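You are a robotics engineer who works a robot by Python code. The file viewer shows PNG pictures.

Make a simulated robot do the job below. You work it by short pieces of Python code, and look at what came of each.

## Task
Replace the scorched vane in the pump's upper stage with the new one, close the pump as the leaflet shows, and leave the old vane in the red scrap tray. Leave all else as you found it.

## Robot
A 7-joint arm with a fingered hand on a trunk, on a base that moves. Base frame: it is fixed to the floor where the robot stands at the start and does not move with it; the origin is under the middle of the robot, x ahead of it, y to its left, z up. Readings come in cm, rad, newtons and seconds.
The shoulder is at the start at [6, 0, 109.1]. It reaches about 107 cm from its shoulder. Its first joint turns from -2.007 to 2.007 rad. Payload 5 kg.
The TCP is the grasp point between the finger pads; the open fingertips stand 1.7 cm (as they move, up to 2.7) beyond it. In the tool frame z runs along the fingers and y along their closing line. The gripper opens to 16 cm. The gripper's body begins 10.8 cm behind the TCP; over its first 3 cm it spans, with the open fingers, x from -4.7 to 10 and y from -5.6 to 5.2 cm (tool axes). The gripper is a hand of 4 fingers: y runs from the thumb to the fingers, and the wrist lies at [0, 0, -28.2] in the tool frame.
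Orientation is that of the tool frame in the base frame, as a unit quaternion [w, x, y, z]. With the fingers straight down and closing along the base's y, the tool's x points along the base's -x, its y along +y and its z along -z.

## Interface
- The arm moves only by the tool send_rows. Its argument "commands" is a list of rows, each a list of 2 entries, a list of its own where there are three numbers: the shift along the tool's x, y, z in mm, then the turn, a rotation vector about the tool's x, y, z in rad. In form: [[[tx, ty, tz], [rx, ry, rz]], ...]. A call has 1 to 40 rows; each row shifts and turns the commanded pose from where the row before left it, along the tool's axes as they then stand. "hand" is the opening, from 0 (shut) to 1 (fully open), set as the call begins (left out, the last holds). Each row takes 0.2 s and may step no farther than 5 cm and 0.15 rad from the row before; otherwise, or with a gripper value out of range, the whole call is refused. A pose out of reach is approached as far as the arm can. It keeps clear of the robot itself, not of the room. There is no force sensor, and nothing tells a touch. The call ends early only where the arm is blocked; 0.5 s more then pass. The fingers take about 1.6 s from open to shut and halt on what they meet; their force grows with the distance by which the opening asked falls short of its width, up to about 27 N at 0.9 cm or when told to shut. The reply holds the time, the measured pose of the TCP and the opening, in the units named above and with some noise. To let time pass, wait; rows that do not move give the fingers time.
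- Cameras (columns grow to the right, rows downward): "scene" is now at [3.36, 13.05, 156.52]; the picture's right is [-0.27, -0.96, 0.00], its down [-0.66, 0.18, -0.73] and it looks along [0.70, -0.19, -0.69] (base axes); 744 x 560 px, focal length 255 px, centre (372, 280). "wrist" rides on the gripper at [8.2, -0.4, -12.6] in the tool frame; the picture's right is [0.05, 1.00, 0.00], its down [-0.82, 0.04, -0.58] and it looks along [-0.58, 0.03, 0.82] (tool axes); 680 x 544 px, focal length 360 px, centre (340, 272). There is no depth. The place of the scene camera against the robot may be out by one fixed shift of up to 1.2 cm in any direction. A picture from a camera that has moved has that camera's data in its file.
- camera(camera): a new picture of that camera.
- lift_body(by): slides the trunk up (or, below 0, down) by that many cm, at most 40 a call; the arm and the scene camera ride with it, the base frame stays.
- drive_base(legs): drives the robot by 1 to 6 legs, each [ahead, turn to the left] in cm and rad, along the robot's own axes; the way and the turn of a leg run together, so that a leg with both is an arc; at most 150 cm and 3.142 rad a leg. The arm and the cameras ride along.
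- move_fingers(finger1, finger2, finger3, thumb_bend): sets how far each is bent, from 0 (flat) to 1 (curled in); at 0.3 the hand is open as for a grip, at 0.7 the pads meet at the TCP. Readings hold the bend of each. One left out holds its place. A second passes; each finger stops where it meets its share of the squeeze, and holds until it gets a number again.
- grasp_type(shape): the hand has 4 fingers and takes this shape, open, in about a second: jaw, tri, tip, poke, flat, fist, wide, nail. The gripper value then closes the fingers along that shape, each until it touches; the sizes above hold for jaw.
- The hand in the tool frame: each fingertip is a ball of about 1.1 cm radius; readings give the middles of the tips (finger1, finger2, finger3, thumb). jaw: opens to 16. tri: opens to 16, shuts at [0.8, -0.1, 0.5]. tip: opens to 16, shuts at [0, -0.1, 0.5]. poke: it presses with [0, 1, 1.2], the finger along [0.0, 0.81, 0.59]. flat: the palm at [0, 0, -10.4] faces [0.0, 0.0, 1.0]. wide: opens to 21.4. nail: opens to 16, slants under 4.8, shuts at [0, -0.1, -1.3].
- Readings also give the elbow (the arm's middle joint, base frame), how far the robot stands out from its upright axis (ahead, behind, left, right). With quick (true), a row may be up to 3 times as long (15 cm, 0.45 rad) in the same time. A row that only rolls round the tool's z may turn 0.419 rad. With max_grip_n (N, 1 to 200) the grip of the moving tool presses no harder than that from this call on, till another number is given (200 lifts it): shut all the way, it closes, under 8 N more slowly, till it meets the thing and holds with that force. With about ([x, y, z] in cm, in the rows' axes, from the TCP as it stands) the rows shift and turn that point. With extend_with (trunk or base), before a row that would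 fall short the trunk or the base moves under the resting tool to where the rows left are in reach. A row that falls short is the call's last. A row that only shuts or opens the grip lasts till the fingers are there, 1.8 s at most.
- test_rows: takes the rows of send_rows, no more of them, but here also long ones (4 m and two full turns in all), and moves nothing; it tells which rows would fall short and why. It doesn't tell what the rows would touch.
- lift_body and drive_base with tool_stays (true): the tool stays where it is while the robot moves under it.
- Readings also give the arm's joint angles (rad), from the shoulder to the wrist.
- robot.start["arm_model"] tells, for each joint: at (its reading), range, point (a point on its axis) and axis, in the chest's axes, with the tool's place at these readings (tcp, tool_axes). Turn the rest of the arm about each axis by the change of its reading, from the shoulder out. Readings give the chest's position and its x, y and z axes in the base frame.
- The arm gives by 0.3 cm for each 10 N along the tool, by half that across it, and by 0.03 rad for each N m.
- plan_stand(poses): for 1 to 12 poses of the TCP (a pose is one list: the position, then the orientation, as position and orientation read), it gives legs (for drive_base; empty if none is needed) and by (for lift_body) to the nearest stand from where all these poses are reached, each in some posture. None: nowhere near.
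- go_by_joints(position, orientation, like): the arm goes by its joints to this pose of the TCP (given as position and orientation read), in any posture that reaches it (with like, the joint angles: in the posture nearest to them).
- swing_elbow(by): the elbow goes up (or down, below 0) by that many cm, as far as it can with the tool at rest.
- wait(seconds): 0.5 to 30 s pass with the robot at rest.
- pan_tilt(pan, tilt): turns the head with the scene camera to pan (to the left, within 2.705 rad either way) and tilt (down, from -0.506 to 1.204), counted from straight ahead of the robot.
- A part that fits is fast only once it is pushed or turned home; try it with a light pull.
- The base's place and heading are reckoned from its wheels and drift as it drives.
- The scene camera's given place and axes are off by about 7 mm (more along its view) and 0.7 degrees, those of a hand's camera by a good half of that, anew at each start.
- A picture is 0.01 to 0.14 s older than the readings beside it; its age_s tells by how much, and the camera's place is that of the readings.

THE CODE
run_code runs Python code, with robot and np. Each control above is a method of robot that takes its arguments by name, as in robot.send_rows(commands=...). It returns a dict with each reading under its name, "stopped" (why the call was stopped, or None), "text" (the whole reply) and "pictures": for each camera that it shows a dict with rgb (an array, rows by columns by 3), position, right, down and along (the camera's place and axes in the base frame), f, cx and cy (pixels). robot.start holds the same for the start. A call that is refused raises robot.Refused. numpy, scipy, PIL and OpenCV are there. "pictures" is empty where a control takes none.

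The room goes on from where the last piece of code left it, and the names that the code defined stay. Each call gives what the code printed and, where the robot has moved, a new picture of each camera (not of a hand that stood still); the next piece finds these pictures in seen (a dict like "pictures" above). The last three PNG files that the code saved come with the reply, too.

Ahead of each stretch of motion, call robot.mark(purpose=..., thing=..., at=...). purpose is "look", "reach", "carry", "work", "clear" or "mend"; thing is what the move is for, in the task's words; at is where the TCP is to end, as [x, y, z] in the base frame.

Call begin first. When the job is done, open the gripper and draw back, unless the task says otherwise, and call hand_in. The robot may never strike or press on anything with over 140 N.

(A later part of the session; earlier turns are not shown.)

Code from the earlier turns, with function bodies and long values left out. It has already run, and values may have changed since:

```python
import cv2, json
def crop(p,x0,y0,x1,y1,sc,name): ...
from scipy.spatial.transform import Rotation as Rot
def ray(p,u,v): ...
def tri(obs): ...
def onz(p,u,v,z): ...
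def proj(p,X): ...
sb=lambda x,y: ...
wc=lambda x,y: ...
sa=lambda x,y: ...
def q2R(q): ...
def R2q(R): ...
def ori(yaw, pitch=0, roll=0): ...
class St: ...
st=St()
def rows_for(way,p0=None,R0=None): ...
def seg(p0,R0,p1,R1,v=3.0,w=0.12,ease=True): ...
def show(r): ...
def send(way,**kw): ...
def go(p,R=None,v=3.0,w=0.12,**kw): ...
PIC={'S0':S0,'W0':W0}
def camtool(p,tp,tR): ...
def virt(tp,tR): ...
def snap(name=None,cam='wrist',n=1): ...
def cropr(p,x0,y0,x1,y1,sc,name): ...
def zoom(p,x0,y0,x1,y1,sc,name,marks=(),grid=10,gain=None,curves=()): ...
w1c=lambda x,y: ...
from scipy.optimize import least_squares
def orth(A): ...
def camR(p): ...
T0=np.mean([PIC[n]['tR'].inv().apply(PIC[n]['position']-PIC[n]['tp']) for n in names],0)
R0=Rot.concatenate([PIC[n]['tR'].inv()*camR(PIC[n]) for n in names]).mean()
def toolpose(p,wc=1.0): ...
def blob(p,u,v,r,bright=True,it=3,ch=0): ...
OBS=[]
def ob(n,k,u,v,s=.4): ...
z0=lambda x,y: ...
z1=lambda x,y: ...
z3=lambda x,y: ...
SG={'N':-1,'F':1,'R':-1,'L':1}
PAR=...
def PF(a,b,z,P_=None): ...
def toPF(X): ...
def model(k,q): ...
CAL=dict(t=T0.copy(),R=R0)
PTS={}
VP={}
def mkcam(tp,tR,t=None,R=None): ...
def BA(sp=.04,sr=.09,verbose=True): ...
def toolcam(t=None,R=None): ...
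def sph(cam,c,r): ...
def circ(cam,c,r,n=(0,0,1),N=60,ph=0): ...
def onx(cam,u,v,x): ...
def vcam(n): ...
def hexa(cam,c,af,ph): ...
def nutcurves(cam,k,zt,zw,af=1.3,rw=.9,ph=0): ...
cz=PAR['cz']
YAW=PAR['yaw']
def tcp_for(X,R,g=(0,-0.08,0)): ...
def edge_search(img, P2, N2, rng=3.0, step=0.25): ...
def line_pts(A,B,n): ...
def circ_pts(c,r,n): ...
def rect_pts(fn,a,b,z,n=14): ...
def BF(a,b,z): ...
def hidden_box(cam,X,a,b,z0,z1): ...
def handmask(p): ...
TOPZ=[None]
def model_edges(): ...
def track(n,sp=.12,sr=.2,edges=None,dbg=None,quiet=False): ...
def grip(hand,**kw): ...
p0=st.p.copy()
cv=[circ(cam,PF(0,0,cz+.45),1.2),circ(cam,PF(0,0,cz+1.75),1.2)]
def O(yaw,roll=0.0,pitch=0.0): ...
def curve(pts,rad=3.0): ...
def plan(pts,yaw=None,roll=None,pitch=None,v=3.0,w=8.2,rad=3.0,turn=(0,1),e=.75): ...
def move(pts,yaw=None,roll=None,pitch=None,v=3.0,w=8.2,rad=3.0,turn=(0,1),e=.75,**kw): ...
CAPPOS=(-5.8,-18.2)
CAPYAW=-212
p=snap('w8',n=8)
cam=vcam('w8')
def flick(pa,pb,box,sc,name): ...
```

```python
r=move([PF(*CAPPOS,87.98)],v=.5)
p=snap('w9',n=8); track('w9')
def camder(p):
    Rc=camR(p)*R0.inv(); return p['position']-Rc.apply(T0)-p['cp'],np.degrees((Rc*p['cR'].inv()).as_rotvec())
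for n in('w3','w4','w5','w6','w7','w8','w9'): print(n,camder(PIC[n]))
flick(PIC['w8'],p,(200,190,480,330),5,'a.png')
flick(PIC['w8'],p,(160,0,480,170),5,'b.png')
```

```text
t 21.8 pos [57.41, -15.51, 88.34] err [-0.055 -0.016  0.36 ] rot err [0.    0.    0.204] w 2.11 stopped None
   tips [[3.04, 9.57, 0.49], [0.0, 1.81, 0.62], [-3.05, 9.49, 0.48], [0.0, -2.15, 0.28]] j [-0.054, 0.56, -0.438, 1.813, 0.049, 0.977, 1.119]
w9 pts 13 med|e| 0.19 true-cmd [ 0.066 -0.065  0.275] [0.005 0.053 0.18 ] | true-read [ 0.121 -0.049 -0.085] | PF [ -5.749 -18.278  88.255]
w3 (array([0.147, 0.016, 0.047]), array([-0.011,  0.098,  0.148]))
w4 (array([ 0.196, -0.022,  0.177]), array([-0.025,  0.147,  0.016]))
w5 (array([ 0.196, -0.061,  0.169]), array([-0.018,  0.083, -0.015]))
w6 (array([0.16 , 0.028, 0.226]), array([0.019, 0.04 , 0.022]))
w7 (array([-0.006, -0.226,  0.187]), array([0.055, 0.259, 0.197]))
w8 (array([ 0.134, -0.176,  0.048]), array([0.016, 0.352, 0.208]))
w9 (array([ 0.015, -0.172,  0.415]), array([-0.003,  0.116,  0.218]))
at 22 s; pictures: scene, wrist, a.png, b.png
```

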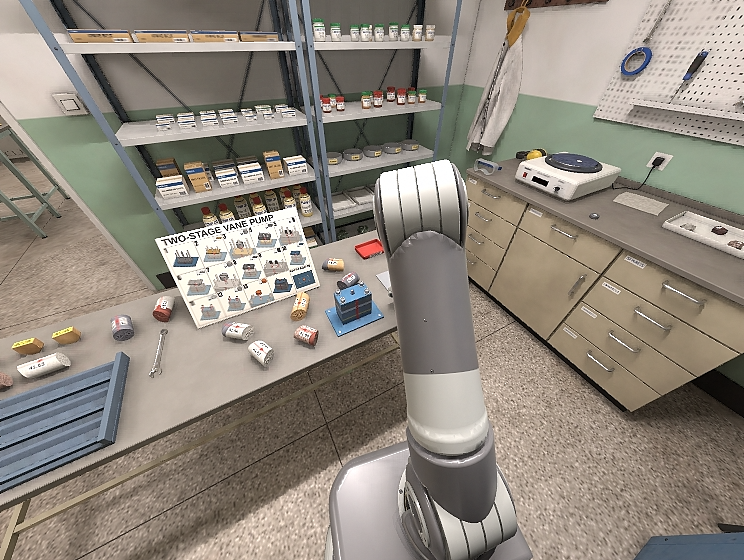

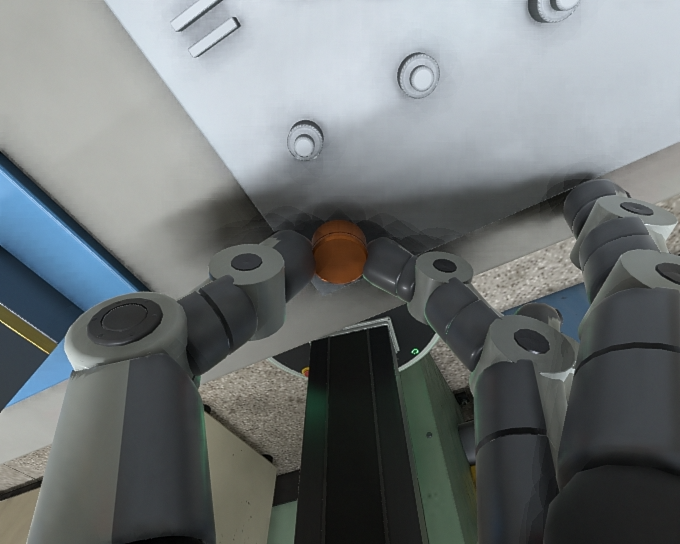

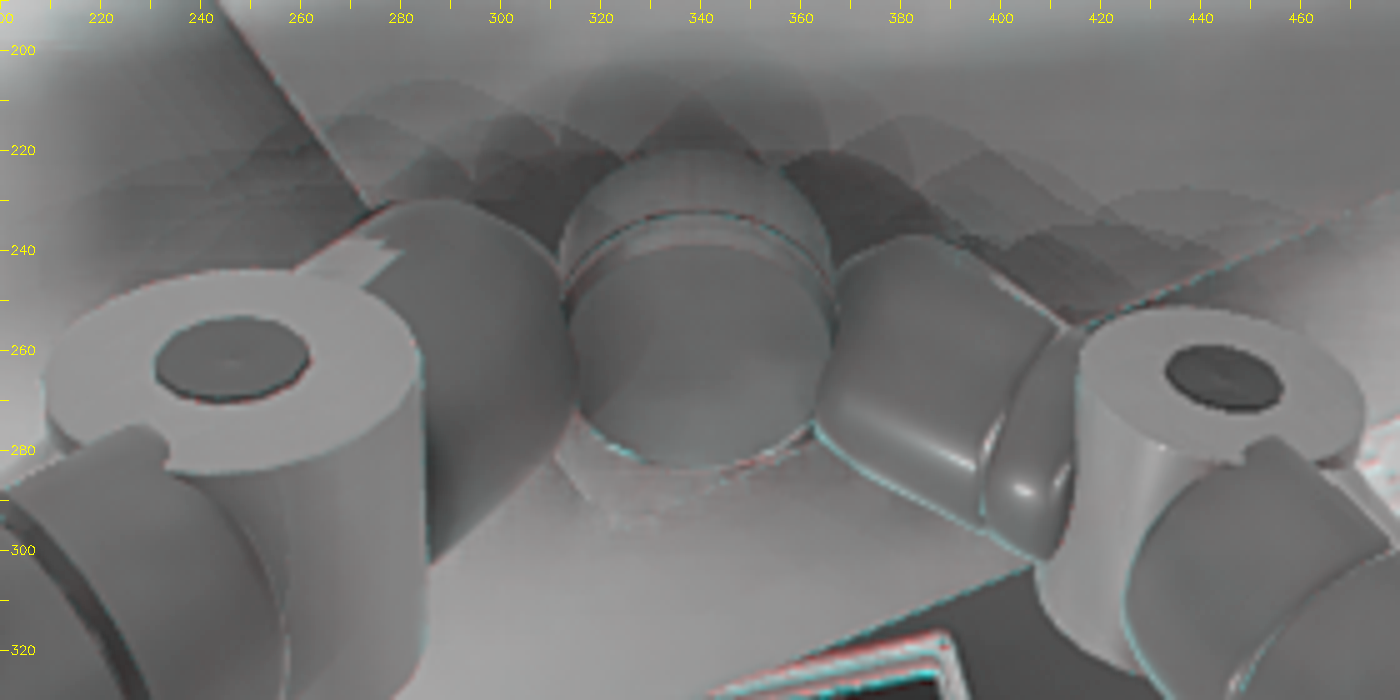

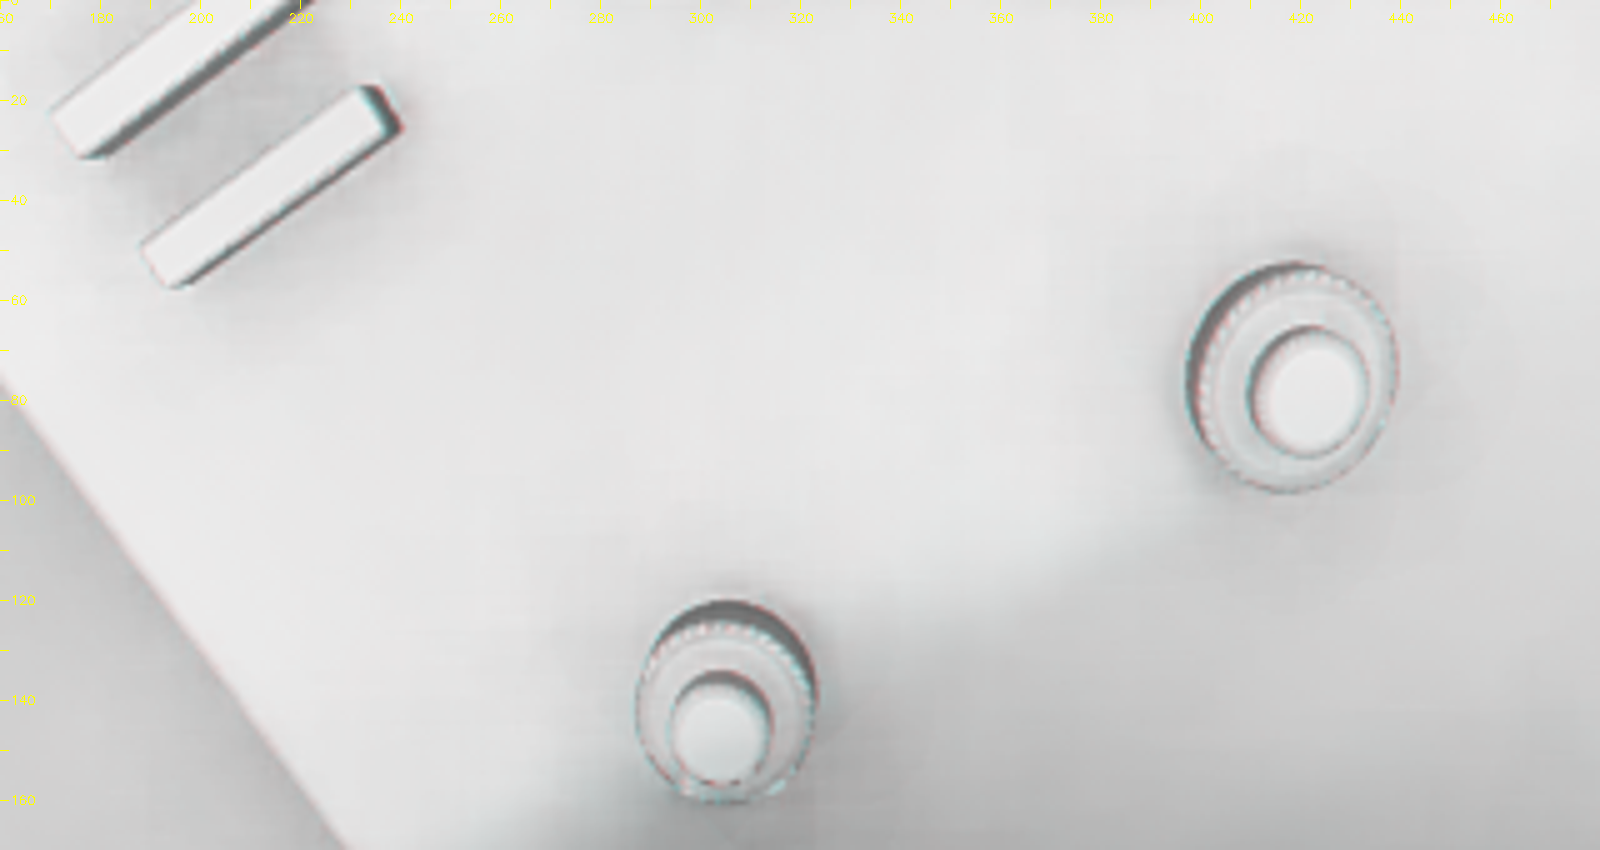

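```python
robot.mark(purpose='clear',thing='orange cap',at=PF(*CAPPOS,90.5).tolist())
r=send([(PF(*CAPPOS,z),st.R) for z in(88.22,88.22,88.22,88.25,88.6,89.4,90.6)],hand=.22)
p=snap('w10',n=6); track('w10')
NUT={k:(SG[k[0]]*PAR['sa'],SG[k[1]]*PAR['sb']) for k in('NR','FR','NL','FL')}
robot.mark(purpose='reach',thing='nut',at=PF(*NUT['NR'],98.6).tolist())
r=move([PF(*CAPPOS,99),PF(-3.2,-9,103),PF(*NUT['NR'],102.5),PF(*NUT['NR'],100.8)],yaw=-240,hand=.145)
p=snap('w11',n=8); track('w11'); cam=vcam('w11')
zoom(PIC['w10'],220,130,470,330,5,'a.png',gain=.7)
cv=sum([nutcurves(cam,k,cz+1.45,cz+.25) for k in NUT],[])
zoom(p,150,110,450,330,4.5,'b.png',curves=cv)
```

```text
t 23.6 pos [57.49, -15.53, 90.7] err [ 0.025 -0.036  0.1  ] rot err [-0.113  0.02   0.204] w 3.7 stopped None
   tips [[2.97, 12.51, -1.53], [-0.05, 2.9, 0.56], [-2.98, 12.49, -1.53], [0.03, -3.06, 0.41]] j [-0.068, 0.522, -0.456, 1.801, 0.007, 1.035, 1.121]
w10 pts 25 med|e| 0.26 true-cmd [ 0.043 -0.082  0.097] [-0.088  0.094  0.245] | true-read [ 0.018 -0.046 -0.003] | PF [ -5.775 -18.289  90.697]
t 26.3 pos [58.26, -0.9, 100.7] err [-0.071 -0.009 -0.1  ] rot err [-0.151 -0.058  0.104] w 2.46 stopped None
   tips [[2.97, 12.51, -1.53], [0.01, 2.21, 0.57], [-3.03, 12.42, -1.56], [0.04, -2.34, 0.43]] j [-0.436, 0.365, -0.555, 1.756, -0.143, 1.271, 1.862]
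w11 pts 95 med|e| 0.32 true-cmd [ 0.043 -0.168  0.075] [-0.212  0.004  0.037] | true-read [ 0.114 -0.159  0.175] | PF [ -1.886  -4.276 100.875]
at 26 s; pictures: scene, wrist, a.png, b.png
```

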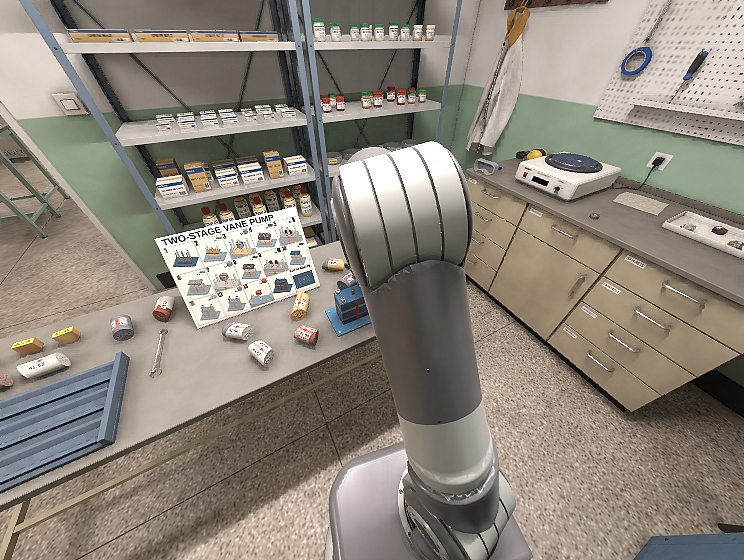

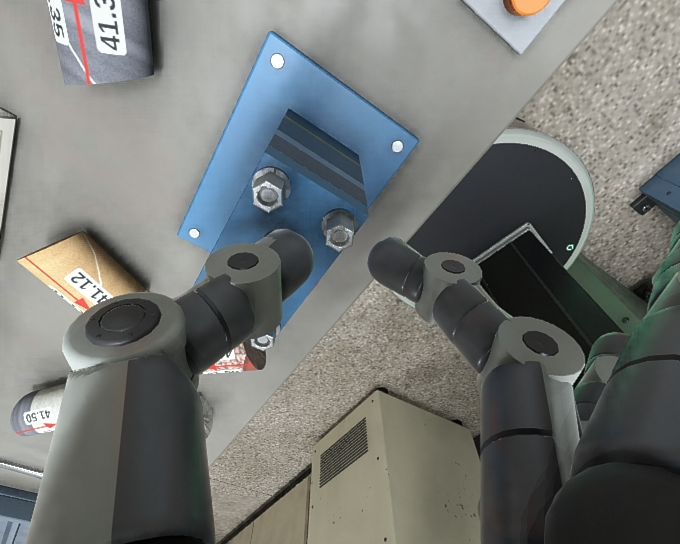

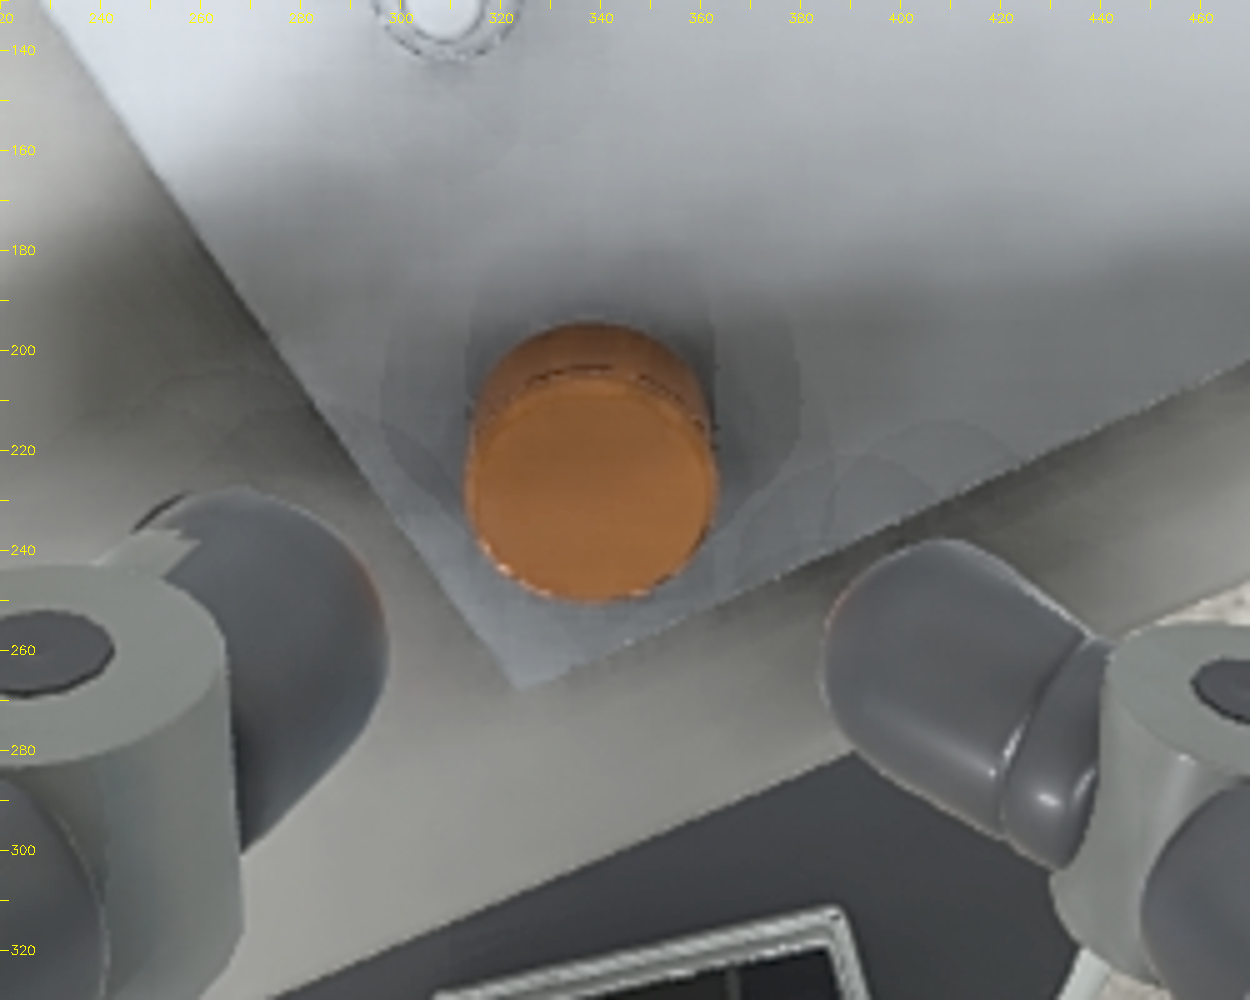

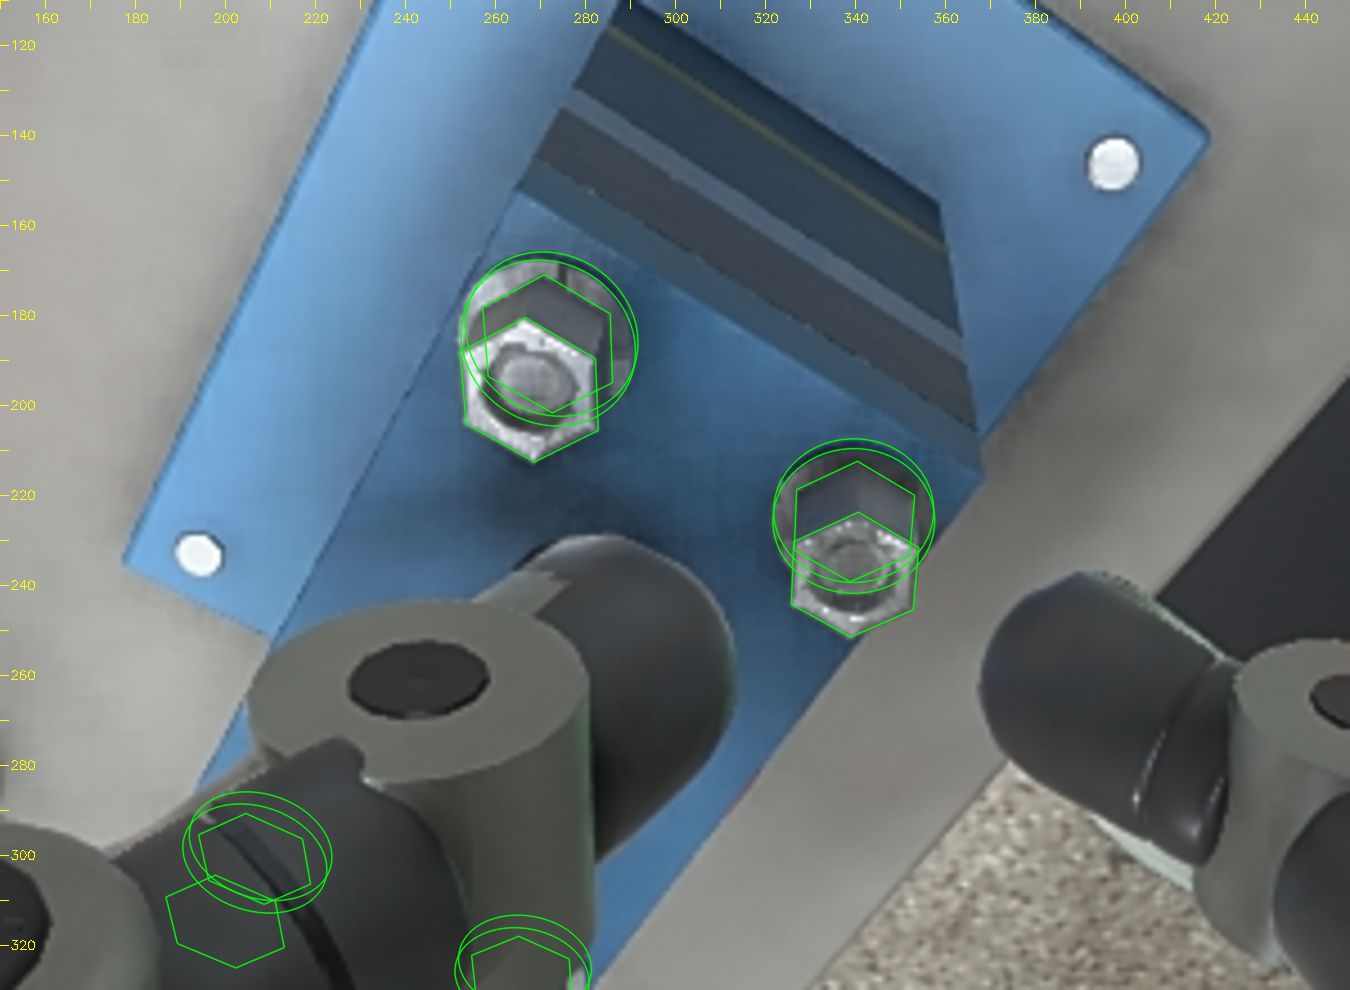

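```python
PAR['br']=.42
def model_edges(q=None,tz=None):
    q=q or PAR; tz=tz or TOPZ[0] or q['cz']
    pf=lambda a,b,z:PF(a,b,z,q); bf=lambda a,b,z:PF(a,b,z,dict(px=q['Bx'],py=q['By'],yaw=q['yaw']))
    L=[rect_pts(pf,q['ca'],q['cb'],tz,18),rect_pts(pf,q['pa'],q['pb'],q['pz'],14)]+[circ_pts(pf(a*q['ba'],b*q['bb'],q['bz']),q['br'],10) for a in(-1,1) for b in(-1,1)]
    L.append(rect_pts(bf,q['Ba'],q['Bb'],q['Bz'],16))
    return np.vstack([l[0] for l in L]),np.vstack([l[1] for l in L])
EOBS={}
def track(n,sp=.12,sr=.2,edges=None,dbg=None,quiet=False,rngs=(4,2.5,1.5),hm=None):
    p=PIC[n]; tp0,tR0=toolpose(p,.7); img=p['rgb'].astype(float); X,D=edges or model_edges(); hm=handmask(p) if hm is None else hm
    x=np.zeros(6); pose=lambda x:(tp0+x[:3],Rot.from_rotvec(np.radians(x[3:]))*tR0)
    for rng in rngs:
        cam=mkcam(*pose(x)); U=proj(cam,X); T=proj(cam,X+.01*D)-U; T/=np.linalg.norm(T,axis=1)[:,None]; N=np.c_[-T[:,1],T[:,0]]
        ok=(U[:,0]>6)&(U[:,0]<674)&(U[:,1]>6)&(U[:,1]<538)&((X-cam['position'])@cam['along']>3)
        tz=TOPZ[0] or PAR['cz']
        ok&=~(hidden_box(cam,X,PAR['ca']+.15,PAR['cb']+.15,PAR['pz'],tz)&(X[:,2]<tz-.5))
        for a in(-1,1):
            for b in(-1,1):
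                for h in(.3,.9,1.5):
                    c=PF(a*PAR['sa'],b*PAR['sb'],PAR['cz']+h); cu=proj(cam,c); ok&=np.linalg.norm(U-cu,axis=1)>(.85*360/((c-cam['position'])@cam['along']))
        ok[ok]&=hm[U[ok,1].astype(int),U[ok,0].astype(int)]==0
        off,g=edge_search(img,U[ok],N[ok],rng); k=g>12
        Xo,No,Uo=X[ok][k],N[ok][k],(U[ok]+N[ok]*off[:,None])[k]; idx=np.where(ok)[0][k]
        f=lambda x:np.r_[((proj(mkcam(*pose(x)),Xo)-Uo)*No).sum(1)/.7,x[:3]/sp,x[3:]/sr]
        s=least_squares(f,x,loss='cauchy',f_scale=1.2); x=s.x
    e=s.fun[:-6]*.7; VP[n]=pose(x); tp,tR=VP[n]
    if edges is None: EOBS[n]=(idx,No,Uo)
    if not quiet: print(n,'pts',len(e),'med|e| %.2f'%np.median(np.abs(e)),'true-cmd',tp-p['cp'],np.degrees((tR*p['cR'].inv()).as_rotvec()),'| true-read',tp-p['tp'],'| PF',toPF(tp))
    if dbg: zoom(p,0,0,680,544,2,dbg,marks=Uo,grid=0)
    return VP[n]
def BA(views_e,sp=.05,sr=.1,nocmd=()):
    views=sorted({o[0] for o in OBS}|set(views_e)); keys=list(PAR); free=sorted({o[1] for o in OBS if model(o[1],PAR) is None})
    TP={n:toolpose(PIC[n],0.001 if n in nocmd else 1) for n in views}
    for k in free:
        if k not in PTS: PTS[k]=tri([(PIC[o[0]],o[2],o[3]) for o in OBS if o[1]==k])[0]
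    x0=np.r_[CAL['t']-T0,np.degrees((R0.inv()*CAL['R']).as_rotvec()),[PAR[k] for k in keys],np.concatenate([PTS[k] for k in free]),np.zeros(6*len(views))]
    def un(x):
        t=T0+x[:3];R=R0*Rot.from_rotvec(np.radians(x[3:6]));i=6
        q=dict(zip(keys,x[i:i+len(keys)]));i+=len(keys)
        pts={k:x[i+3*j:i+3*j+3] for j,k in enumerate(free)};i+=3*len(free)
        d=x[i:].reshape(-1,6)
        vp={n:(TP[n][0]+d[j,:3],Rot.from_rotvec(np.radians(d[j,3:]))*TP[n][1]) for j,n in enumerate(views)}
        return t,R,q,pts,d,vp
    def res(x):
        t,R,q,pts,d,vp=un(x); cams={n:mkcam(*vp[n],t,R) for n in views}; out=[]
        for n,k,u,v,s in OBS:
            X=pts[k] if k in pts else model(k,q)
            out+=list((proj(cams[n],X)-[u,v])/s)
        X,_=model_edges(q,q['cz'])
        for n in views_e:
            idx,No,Uo=EOBS[n]; out+=list(((proj(cams[n],X[idx])-Uo)*No).sum(1)/1.0)
        return np.r_[out,x[:2]/.3,(t[2]+12.43)/.02,x[3:6]/.4,(d[:,:3]/sp).ravel(),(d[:,3:]/sr).ravel()]
    s=least_squares(res,x0,loss='soft_l1',f_scale=1.5,max_nfev=15)
    t,R,q,pts,d,vp=un(s.x); CAL.update(t=t,R=R); PAR.update({k:float(v) for k,v in q.items()}); PTS.update(pts); VP.update(vp)
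    sd=np.sqrt(np.diag(np.linalg.pinv(s.jac.T@s.jac)))
    print('t',t,'dr',s.x[3:6],'sd',sd[:6]); print({k:round(float(q[k]),3) for i,k in enumerate(keys)})
    for k in free: print(k,toPF(pts[k]))
    for j,n in enumerate(views): print(n,d[j],'true-cmd',vp[n][0]-PIC[n]['cp'])
for n in('w1','w3','w4','w6','w7','w10','w11'): track(n,quiet=True)
for k,u,v in(('pin1',306.7,131),('pin2',412,69)): ob('w7',k,u,v,.6)
BA(['w1','w3','w4','w6','w7','w10','w11'])
```

```text
t [  8.27   -0.586 -12.43 ] dr [ 0.283  0.306 -0.084] sd [0.048 0.041 0.02  0.071 0.087 0.119]
{'px': 59.286, 'py': 3.541, 'yaw': 12.151, 'sa': 1.887, 'sb': 4.092, 'sz': 98.263, 'ca': 2.876, 'cb': 5.259, 'cz': 97.008, 'pz': 86.93, 'pa': 5.876, 'pb': 8.396, 'ba': 4.794, 'bb': 7.296, 'bz': 87.182, 'Bx': 67.654, 'By': -21.215, 'Ba': 10.925, 'Bb': 9.954, 'Bz': 86.647, 'br': 0.386}
cap [-0.002  0.003 98.695]
pin1 [ -0.999 -19.389  87.881]
pin2 [ -1.003 -23.777  87.881]
pin3 [ -1.015 -28.169  87.91 ]
pin4 [ -1.056 -32.562  87.909]
vane [  3.552 -29.738  88.504]
W0 [ 0.001  0.005  0.024  0.053 -0.017 -0.053] true-cmd [0.002 0.045 0.069]
w1 [ 0.015  0.031 -0.029 -0.097  0.011 -0.057] true-cmd [0.013 0.049 0.014]
w10 [ 0.015 -0.007 -0.013  0.015 -0.008  0.041] true-cmd [ 0.033 -0.047  0.109]
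w11 [ 0.026 -0.036  0.046 -0.16  -0.003  0.044] true-cmd [-0.026 -0.096  0.032]
w3 [-0.035 -0.003 -0.038 -0.035 -0.03   0.04 ] true-cmd [ 0.045 -0.018 -0.005]
w4 [-0.024  0.034  0.013 -0.028  0.046 -0.027] true-cmd [ 0.06  -0.062  0.084]
w6 [ 0.025 -0.042  0.014 -0.023 -0.018 -0.   ] true-cmd [ 0.067 -0.042  0.113]
w7 [-0.027  0.015 -0.015  0.002  0.002  0.025] true-cmd [-0.034 -0.081  0.054]
at 26 s; pictures: none, as the robot has not moved
```

```python
NUT={k:(SG[k[0]]*PAR['sa'],SG[k[1]]*PAR['sb']) for k in('NR','FR','NL','FL')}
cz=PAR['cz']
def err(n): return VP[n][0]-PIC[n]['cp']
e=err('w11')*[1,1,0]
r=move([PF(*NUT['NR'],98.58)-e*.8],v=.7)
p=snap('w12',n=6); track('w12')
r=grip(0,max_grip_n=22)
p=snap('w13',n=8); track('w13'); cam=vcam('w13')
cv=sum([nutcurves(cam,k,cz+1.45,cz+.25) for k in NUT],[])
zoom(PIC['w12'],240,170,440,320,6,'a.png',gain=.7)
zoom(p,240,170,440,320,6,'b.png',curves=cv,gain=.7)
```

```text
t 27.6 pos [58.38, -0.63, 98.5] err [ 0.057  0.149 -0.08 ] rot err [-0.151 -0.058  0.255] w 2.46 stopped None
   tips [[2.97, 12.51, -1.53], [0.01, 2.21, 0.57], [-3.03, 12.42, -1.56], [0.04, -2.34, 0.43]] j [-0.431, 0.391, -0.546, 1.78, -0.106, 1.213, 1.869]
w12 pts 87 med|e| 0.20 true-cmd [ 0.098 -0.052  0.107] [-0.251  0.007  0.27 ] | true-read [ 0.041 -0.201  0.187] | PF [-1.766 -4.092 98.687]
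t 28.9 pos [58.36, -0.87, 98.68] err [ 0.037 -0.091  0.1  ] rot err [-0.256 -0.012  0.255] w 0.77 stopped None
   tips [[3.02, 12.41, -1.44], [-0.02, 1.34, 0.6], [-2.94, 12.25, -1.36], [-0.04, -1.46, 0.35]] j [-0.431, 0.391, -0.548, 1.78, -0.106, 1.213, 1.869]
w13 pts 95 med|e| 0.19 true-cmd [ 0.068 -0.078  0.114] [-0.344 -0.005  0.243] | true-read [0.031 0.013 0.014] | PF [-1.801 -4.112 98.694]
at 29 s; pictures: scene, wrist, a.png, b.png
```

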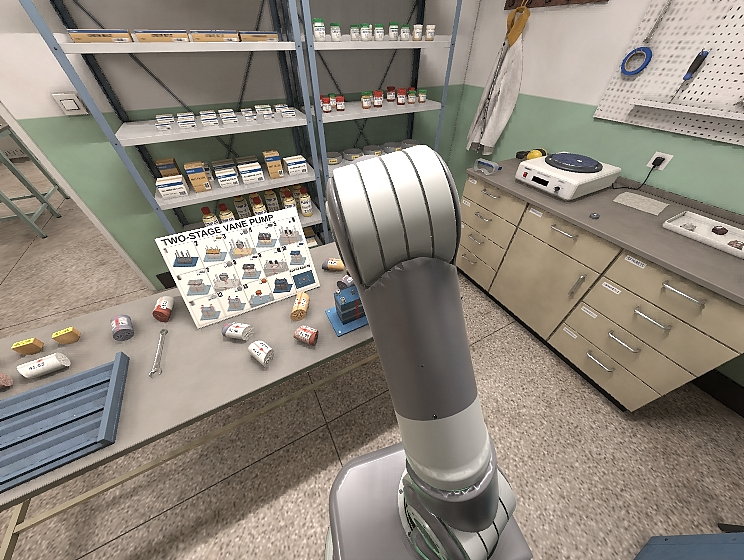

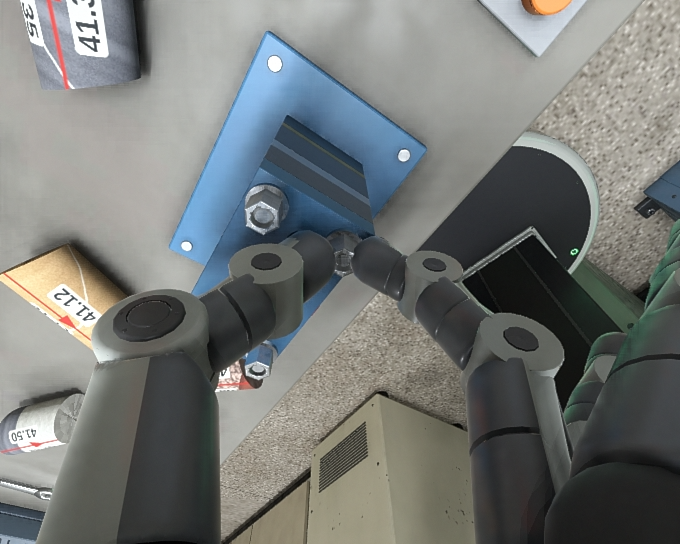

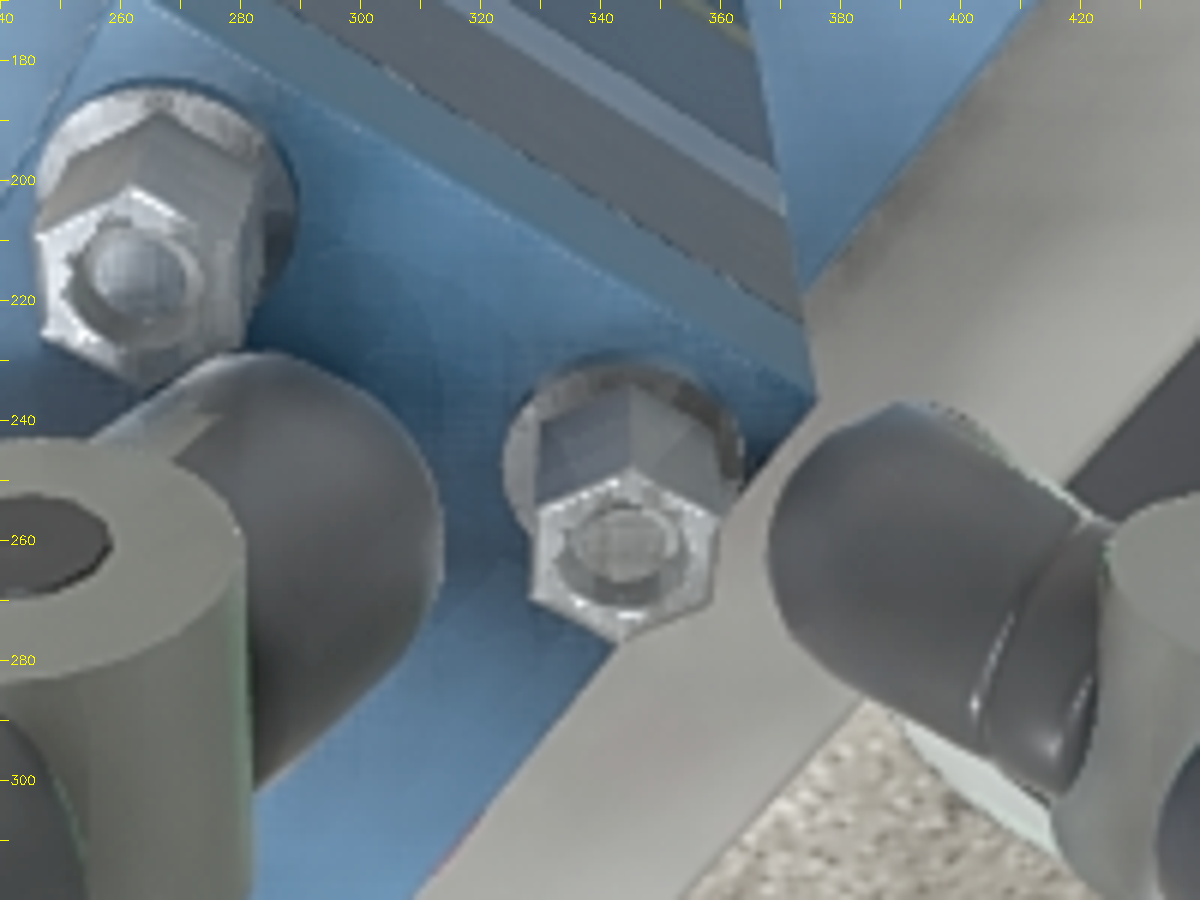

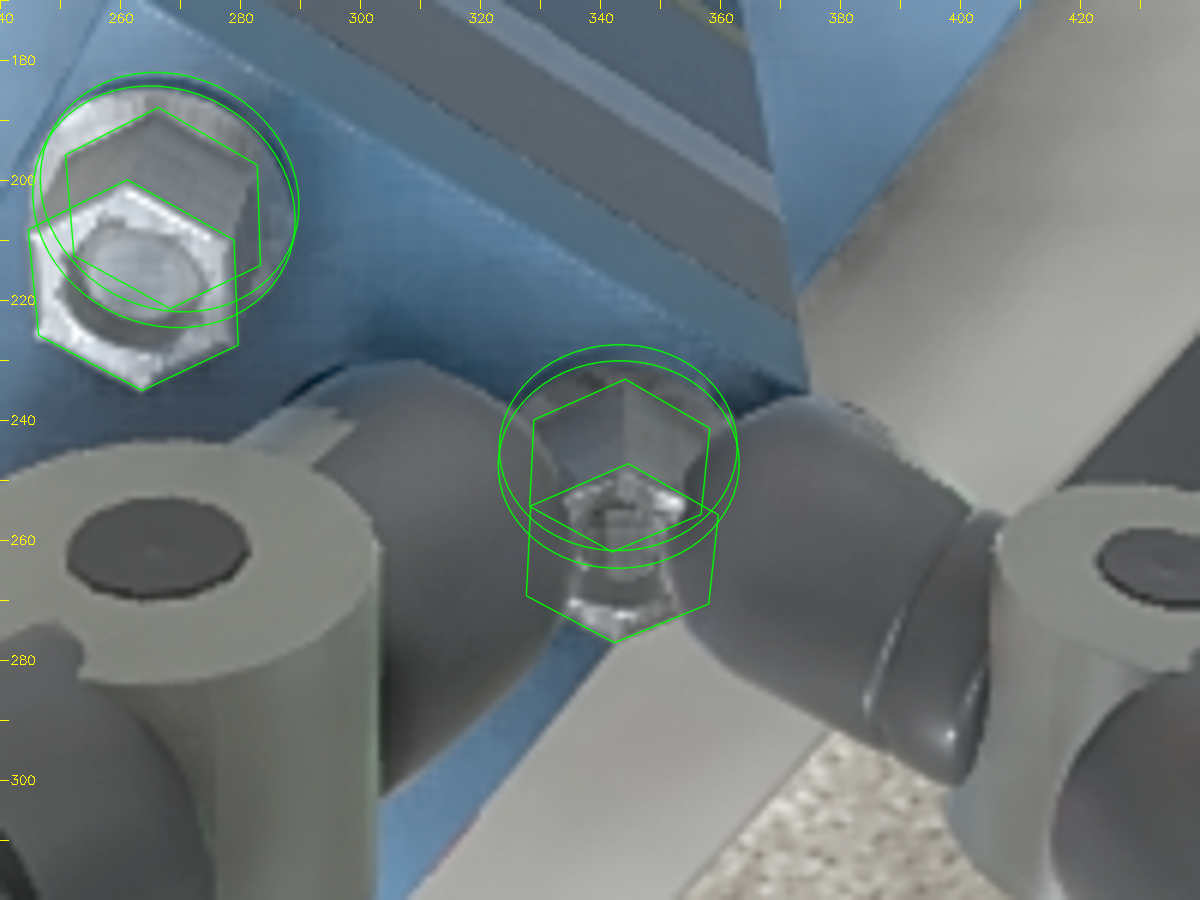

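```python
robot.mark(purpose='work',thing='nut',at=st.p.tolist())
c=PF(*NUT['NR'],0)-VP['w13'][0]; c[2]=0
r=move([st.p+c*.8+[0,0,.01]],yaw=-210,w=8.0,e=0)
p=snap('w14',n=8); track('w14'); cam=vcam('w14')
cv=nutcurves(cam,'NR',cz+1.45,cz+.25,ph=30)
zoom(p,280,200,410,300,9,'a.png',gain=.7)
zoom(p,280,200,410,300,9,'b.png',curves=cv,gain=.7)
```

```text
t 30.4 pos [58.31, -0.87, 98.65] err [ 0.058 -0.091  0.06 ] rot err [-0.018 -0.113 -0.044] w 0.83 stopped None
   tips [[2.98, 9.88, 0.35], [0.01, 1.21, 0.55], [-3.02, 9.45, 0.43], [0.01, -1.46, 0.31]] j [-0.346, 0.372, -0.442, 1.785, -0.148, 1.203, 1.391]
w14 pts 112 med|e| 0.20 true-cmd [ 0.103 -0.113  0.038] [-0.13  -0.031 -0.067] | true-read [ 0.045 -0.022 -0.022] | PF [-1.844 -4.138 98.628]
at 30 s; pictures: scene, wrist, a.png, b.png
```

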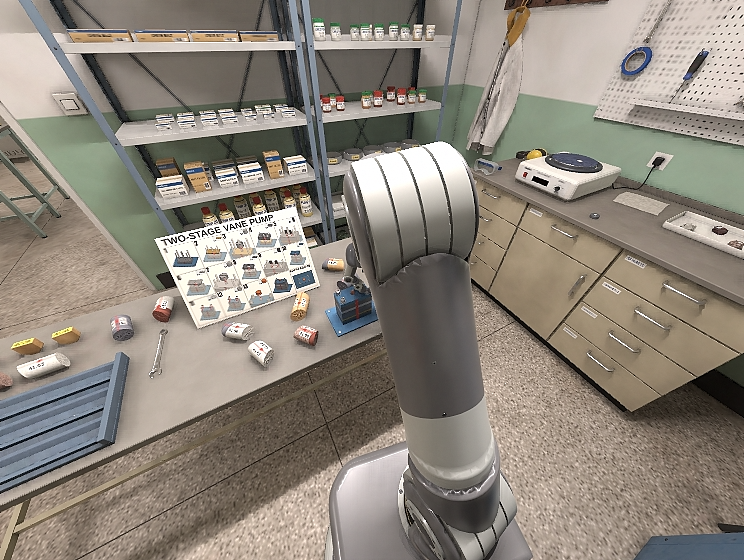

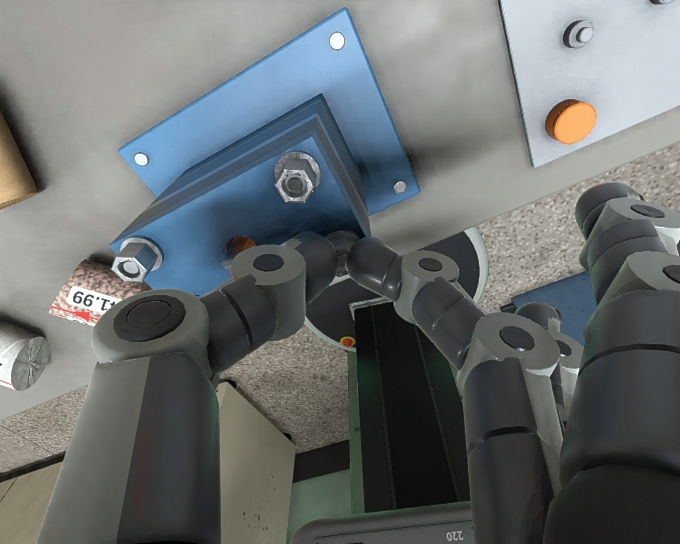

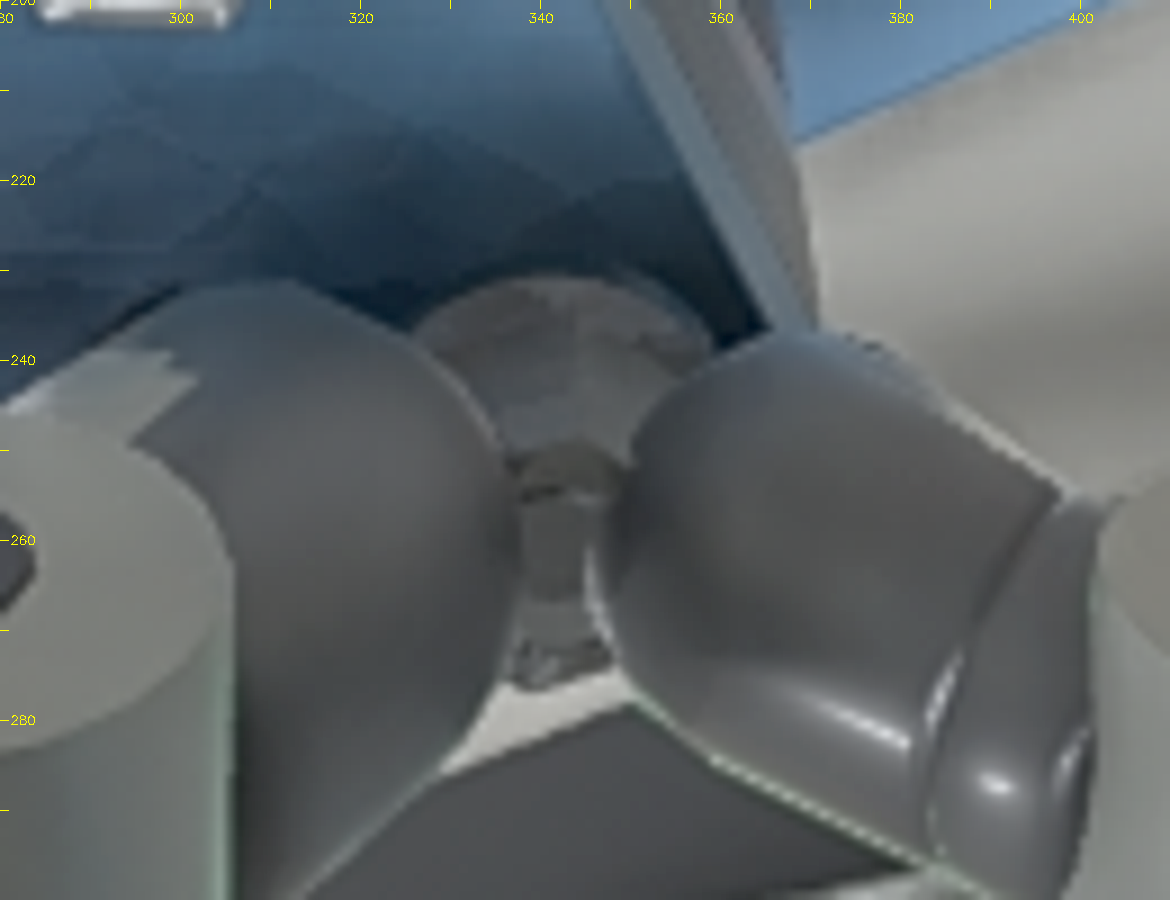

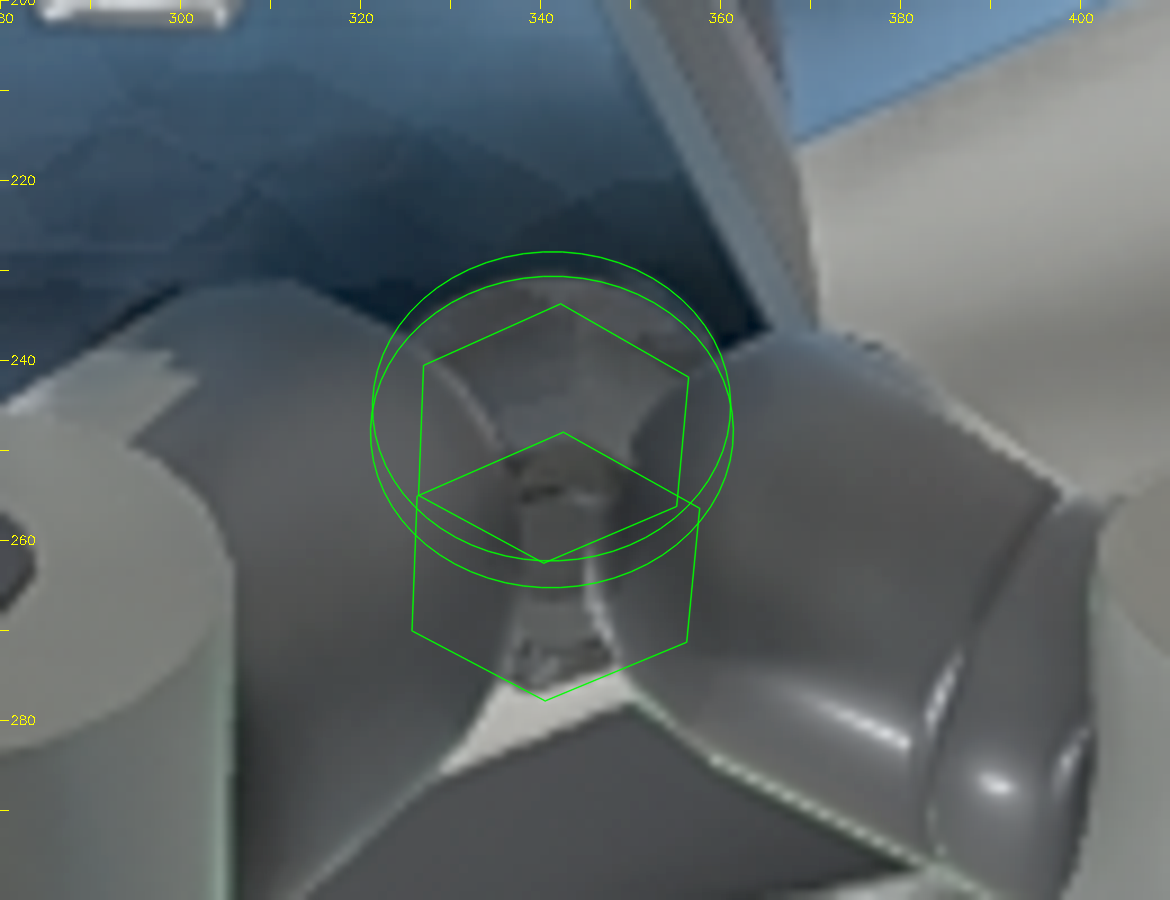

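```python
def roll_way(yaw,dz=0.0,w=22.0,e=.5):
    y0=st.yaw
    for n in range(1,60):
        t=np.arange(n+1)/n; u=(1-e)*t+e*(3*t**2-2*t**3)
        if np.diff(u).max()*abs(yaw-y0)<=w: break
    return [(st.p+[0,0,dz*k],O(y0+(yaw-y0)*k,st.roll,st.pitch)) for k in u[1:]]
def roll(yaw,dz=0.0,w=22.0,**kw):
    r=send(roll_way(yaw,dz,w),**kw); st.yaw=yaw; return r
try:
    r=roll(-120,dz=.05,w=18,max_grip_n=11)
except robot.Refused as ex:
    print('refused',ex); r=roll(-120,w=18,max_grip_n=11)
p=snap('w15',n=8); track('w15'); cam=vcam('w15')
cv=nutcurves(cam,'NR',cz+1.45,cz+.25,ph=0)
zoom(p,280,200,410,300,9,'a.png',gain=.7)
zoom(p,280,200,410,300,9,'b.png',curves=cv,gain=.7)
```

```text
t 32.2 pos [58.27, -0.84, 98.66] err [ 0.018 -0.061  0.02 ] rot err [-0.16   0.025  0.335] w 0.65 stopped None
   tips [[3.07, 9.39, 0.42], [0.0, 1.17, 0.57], [-3.07, 9.4, 0.56], [0.0, -1.57, 0.28]] j [-0.11, 0.347, -0.15, 1.78, -0.271, 1.196, -0.084]
w15 pts 86 med|e| 0.19 true-cmd [ 0.108 -0.001  0.071] [-0.244 -0.092  0.173] | true-read [0.09  0.061 0.051] | PF [-1.815 -4.029 98.711]
at 32 s; pictures: scene, wrist, a.png, b.png
```

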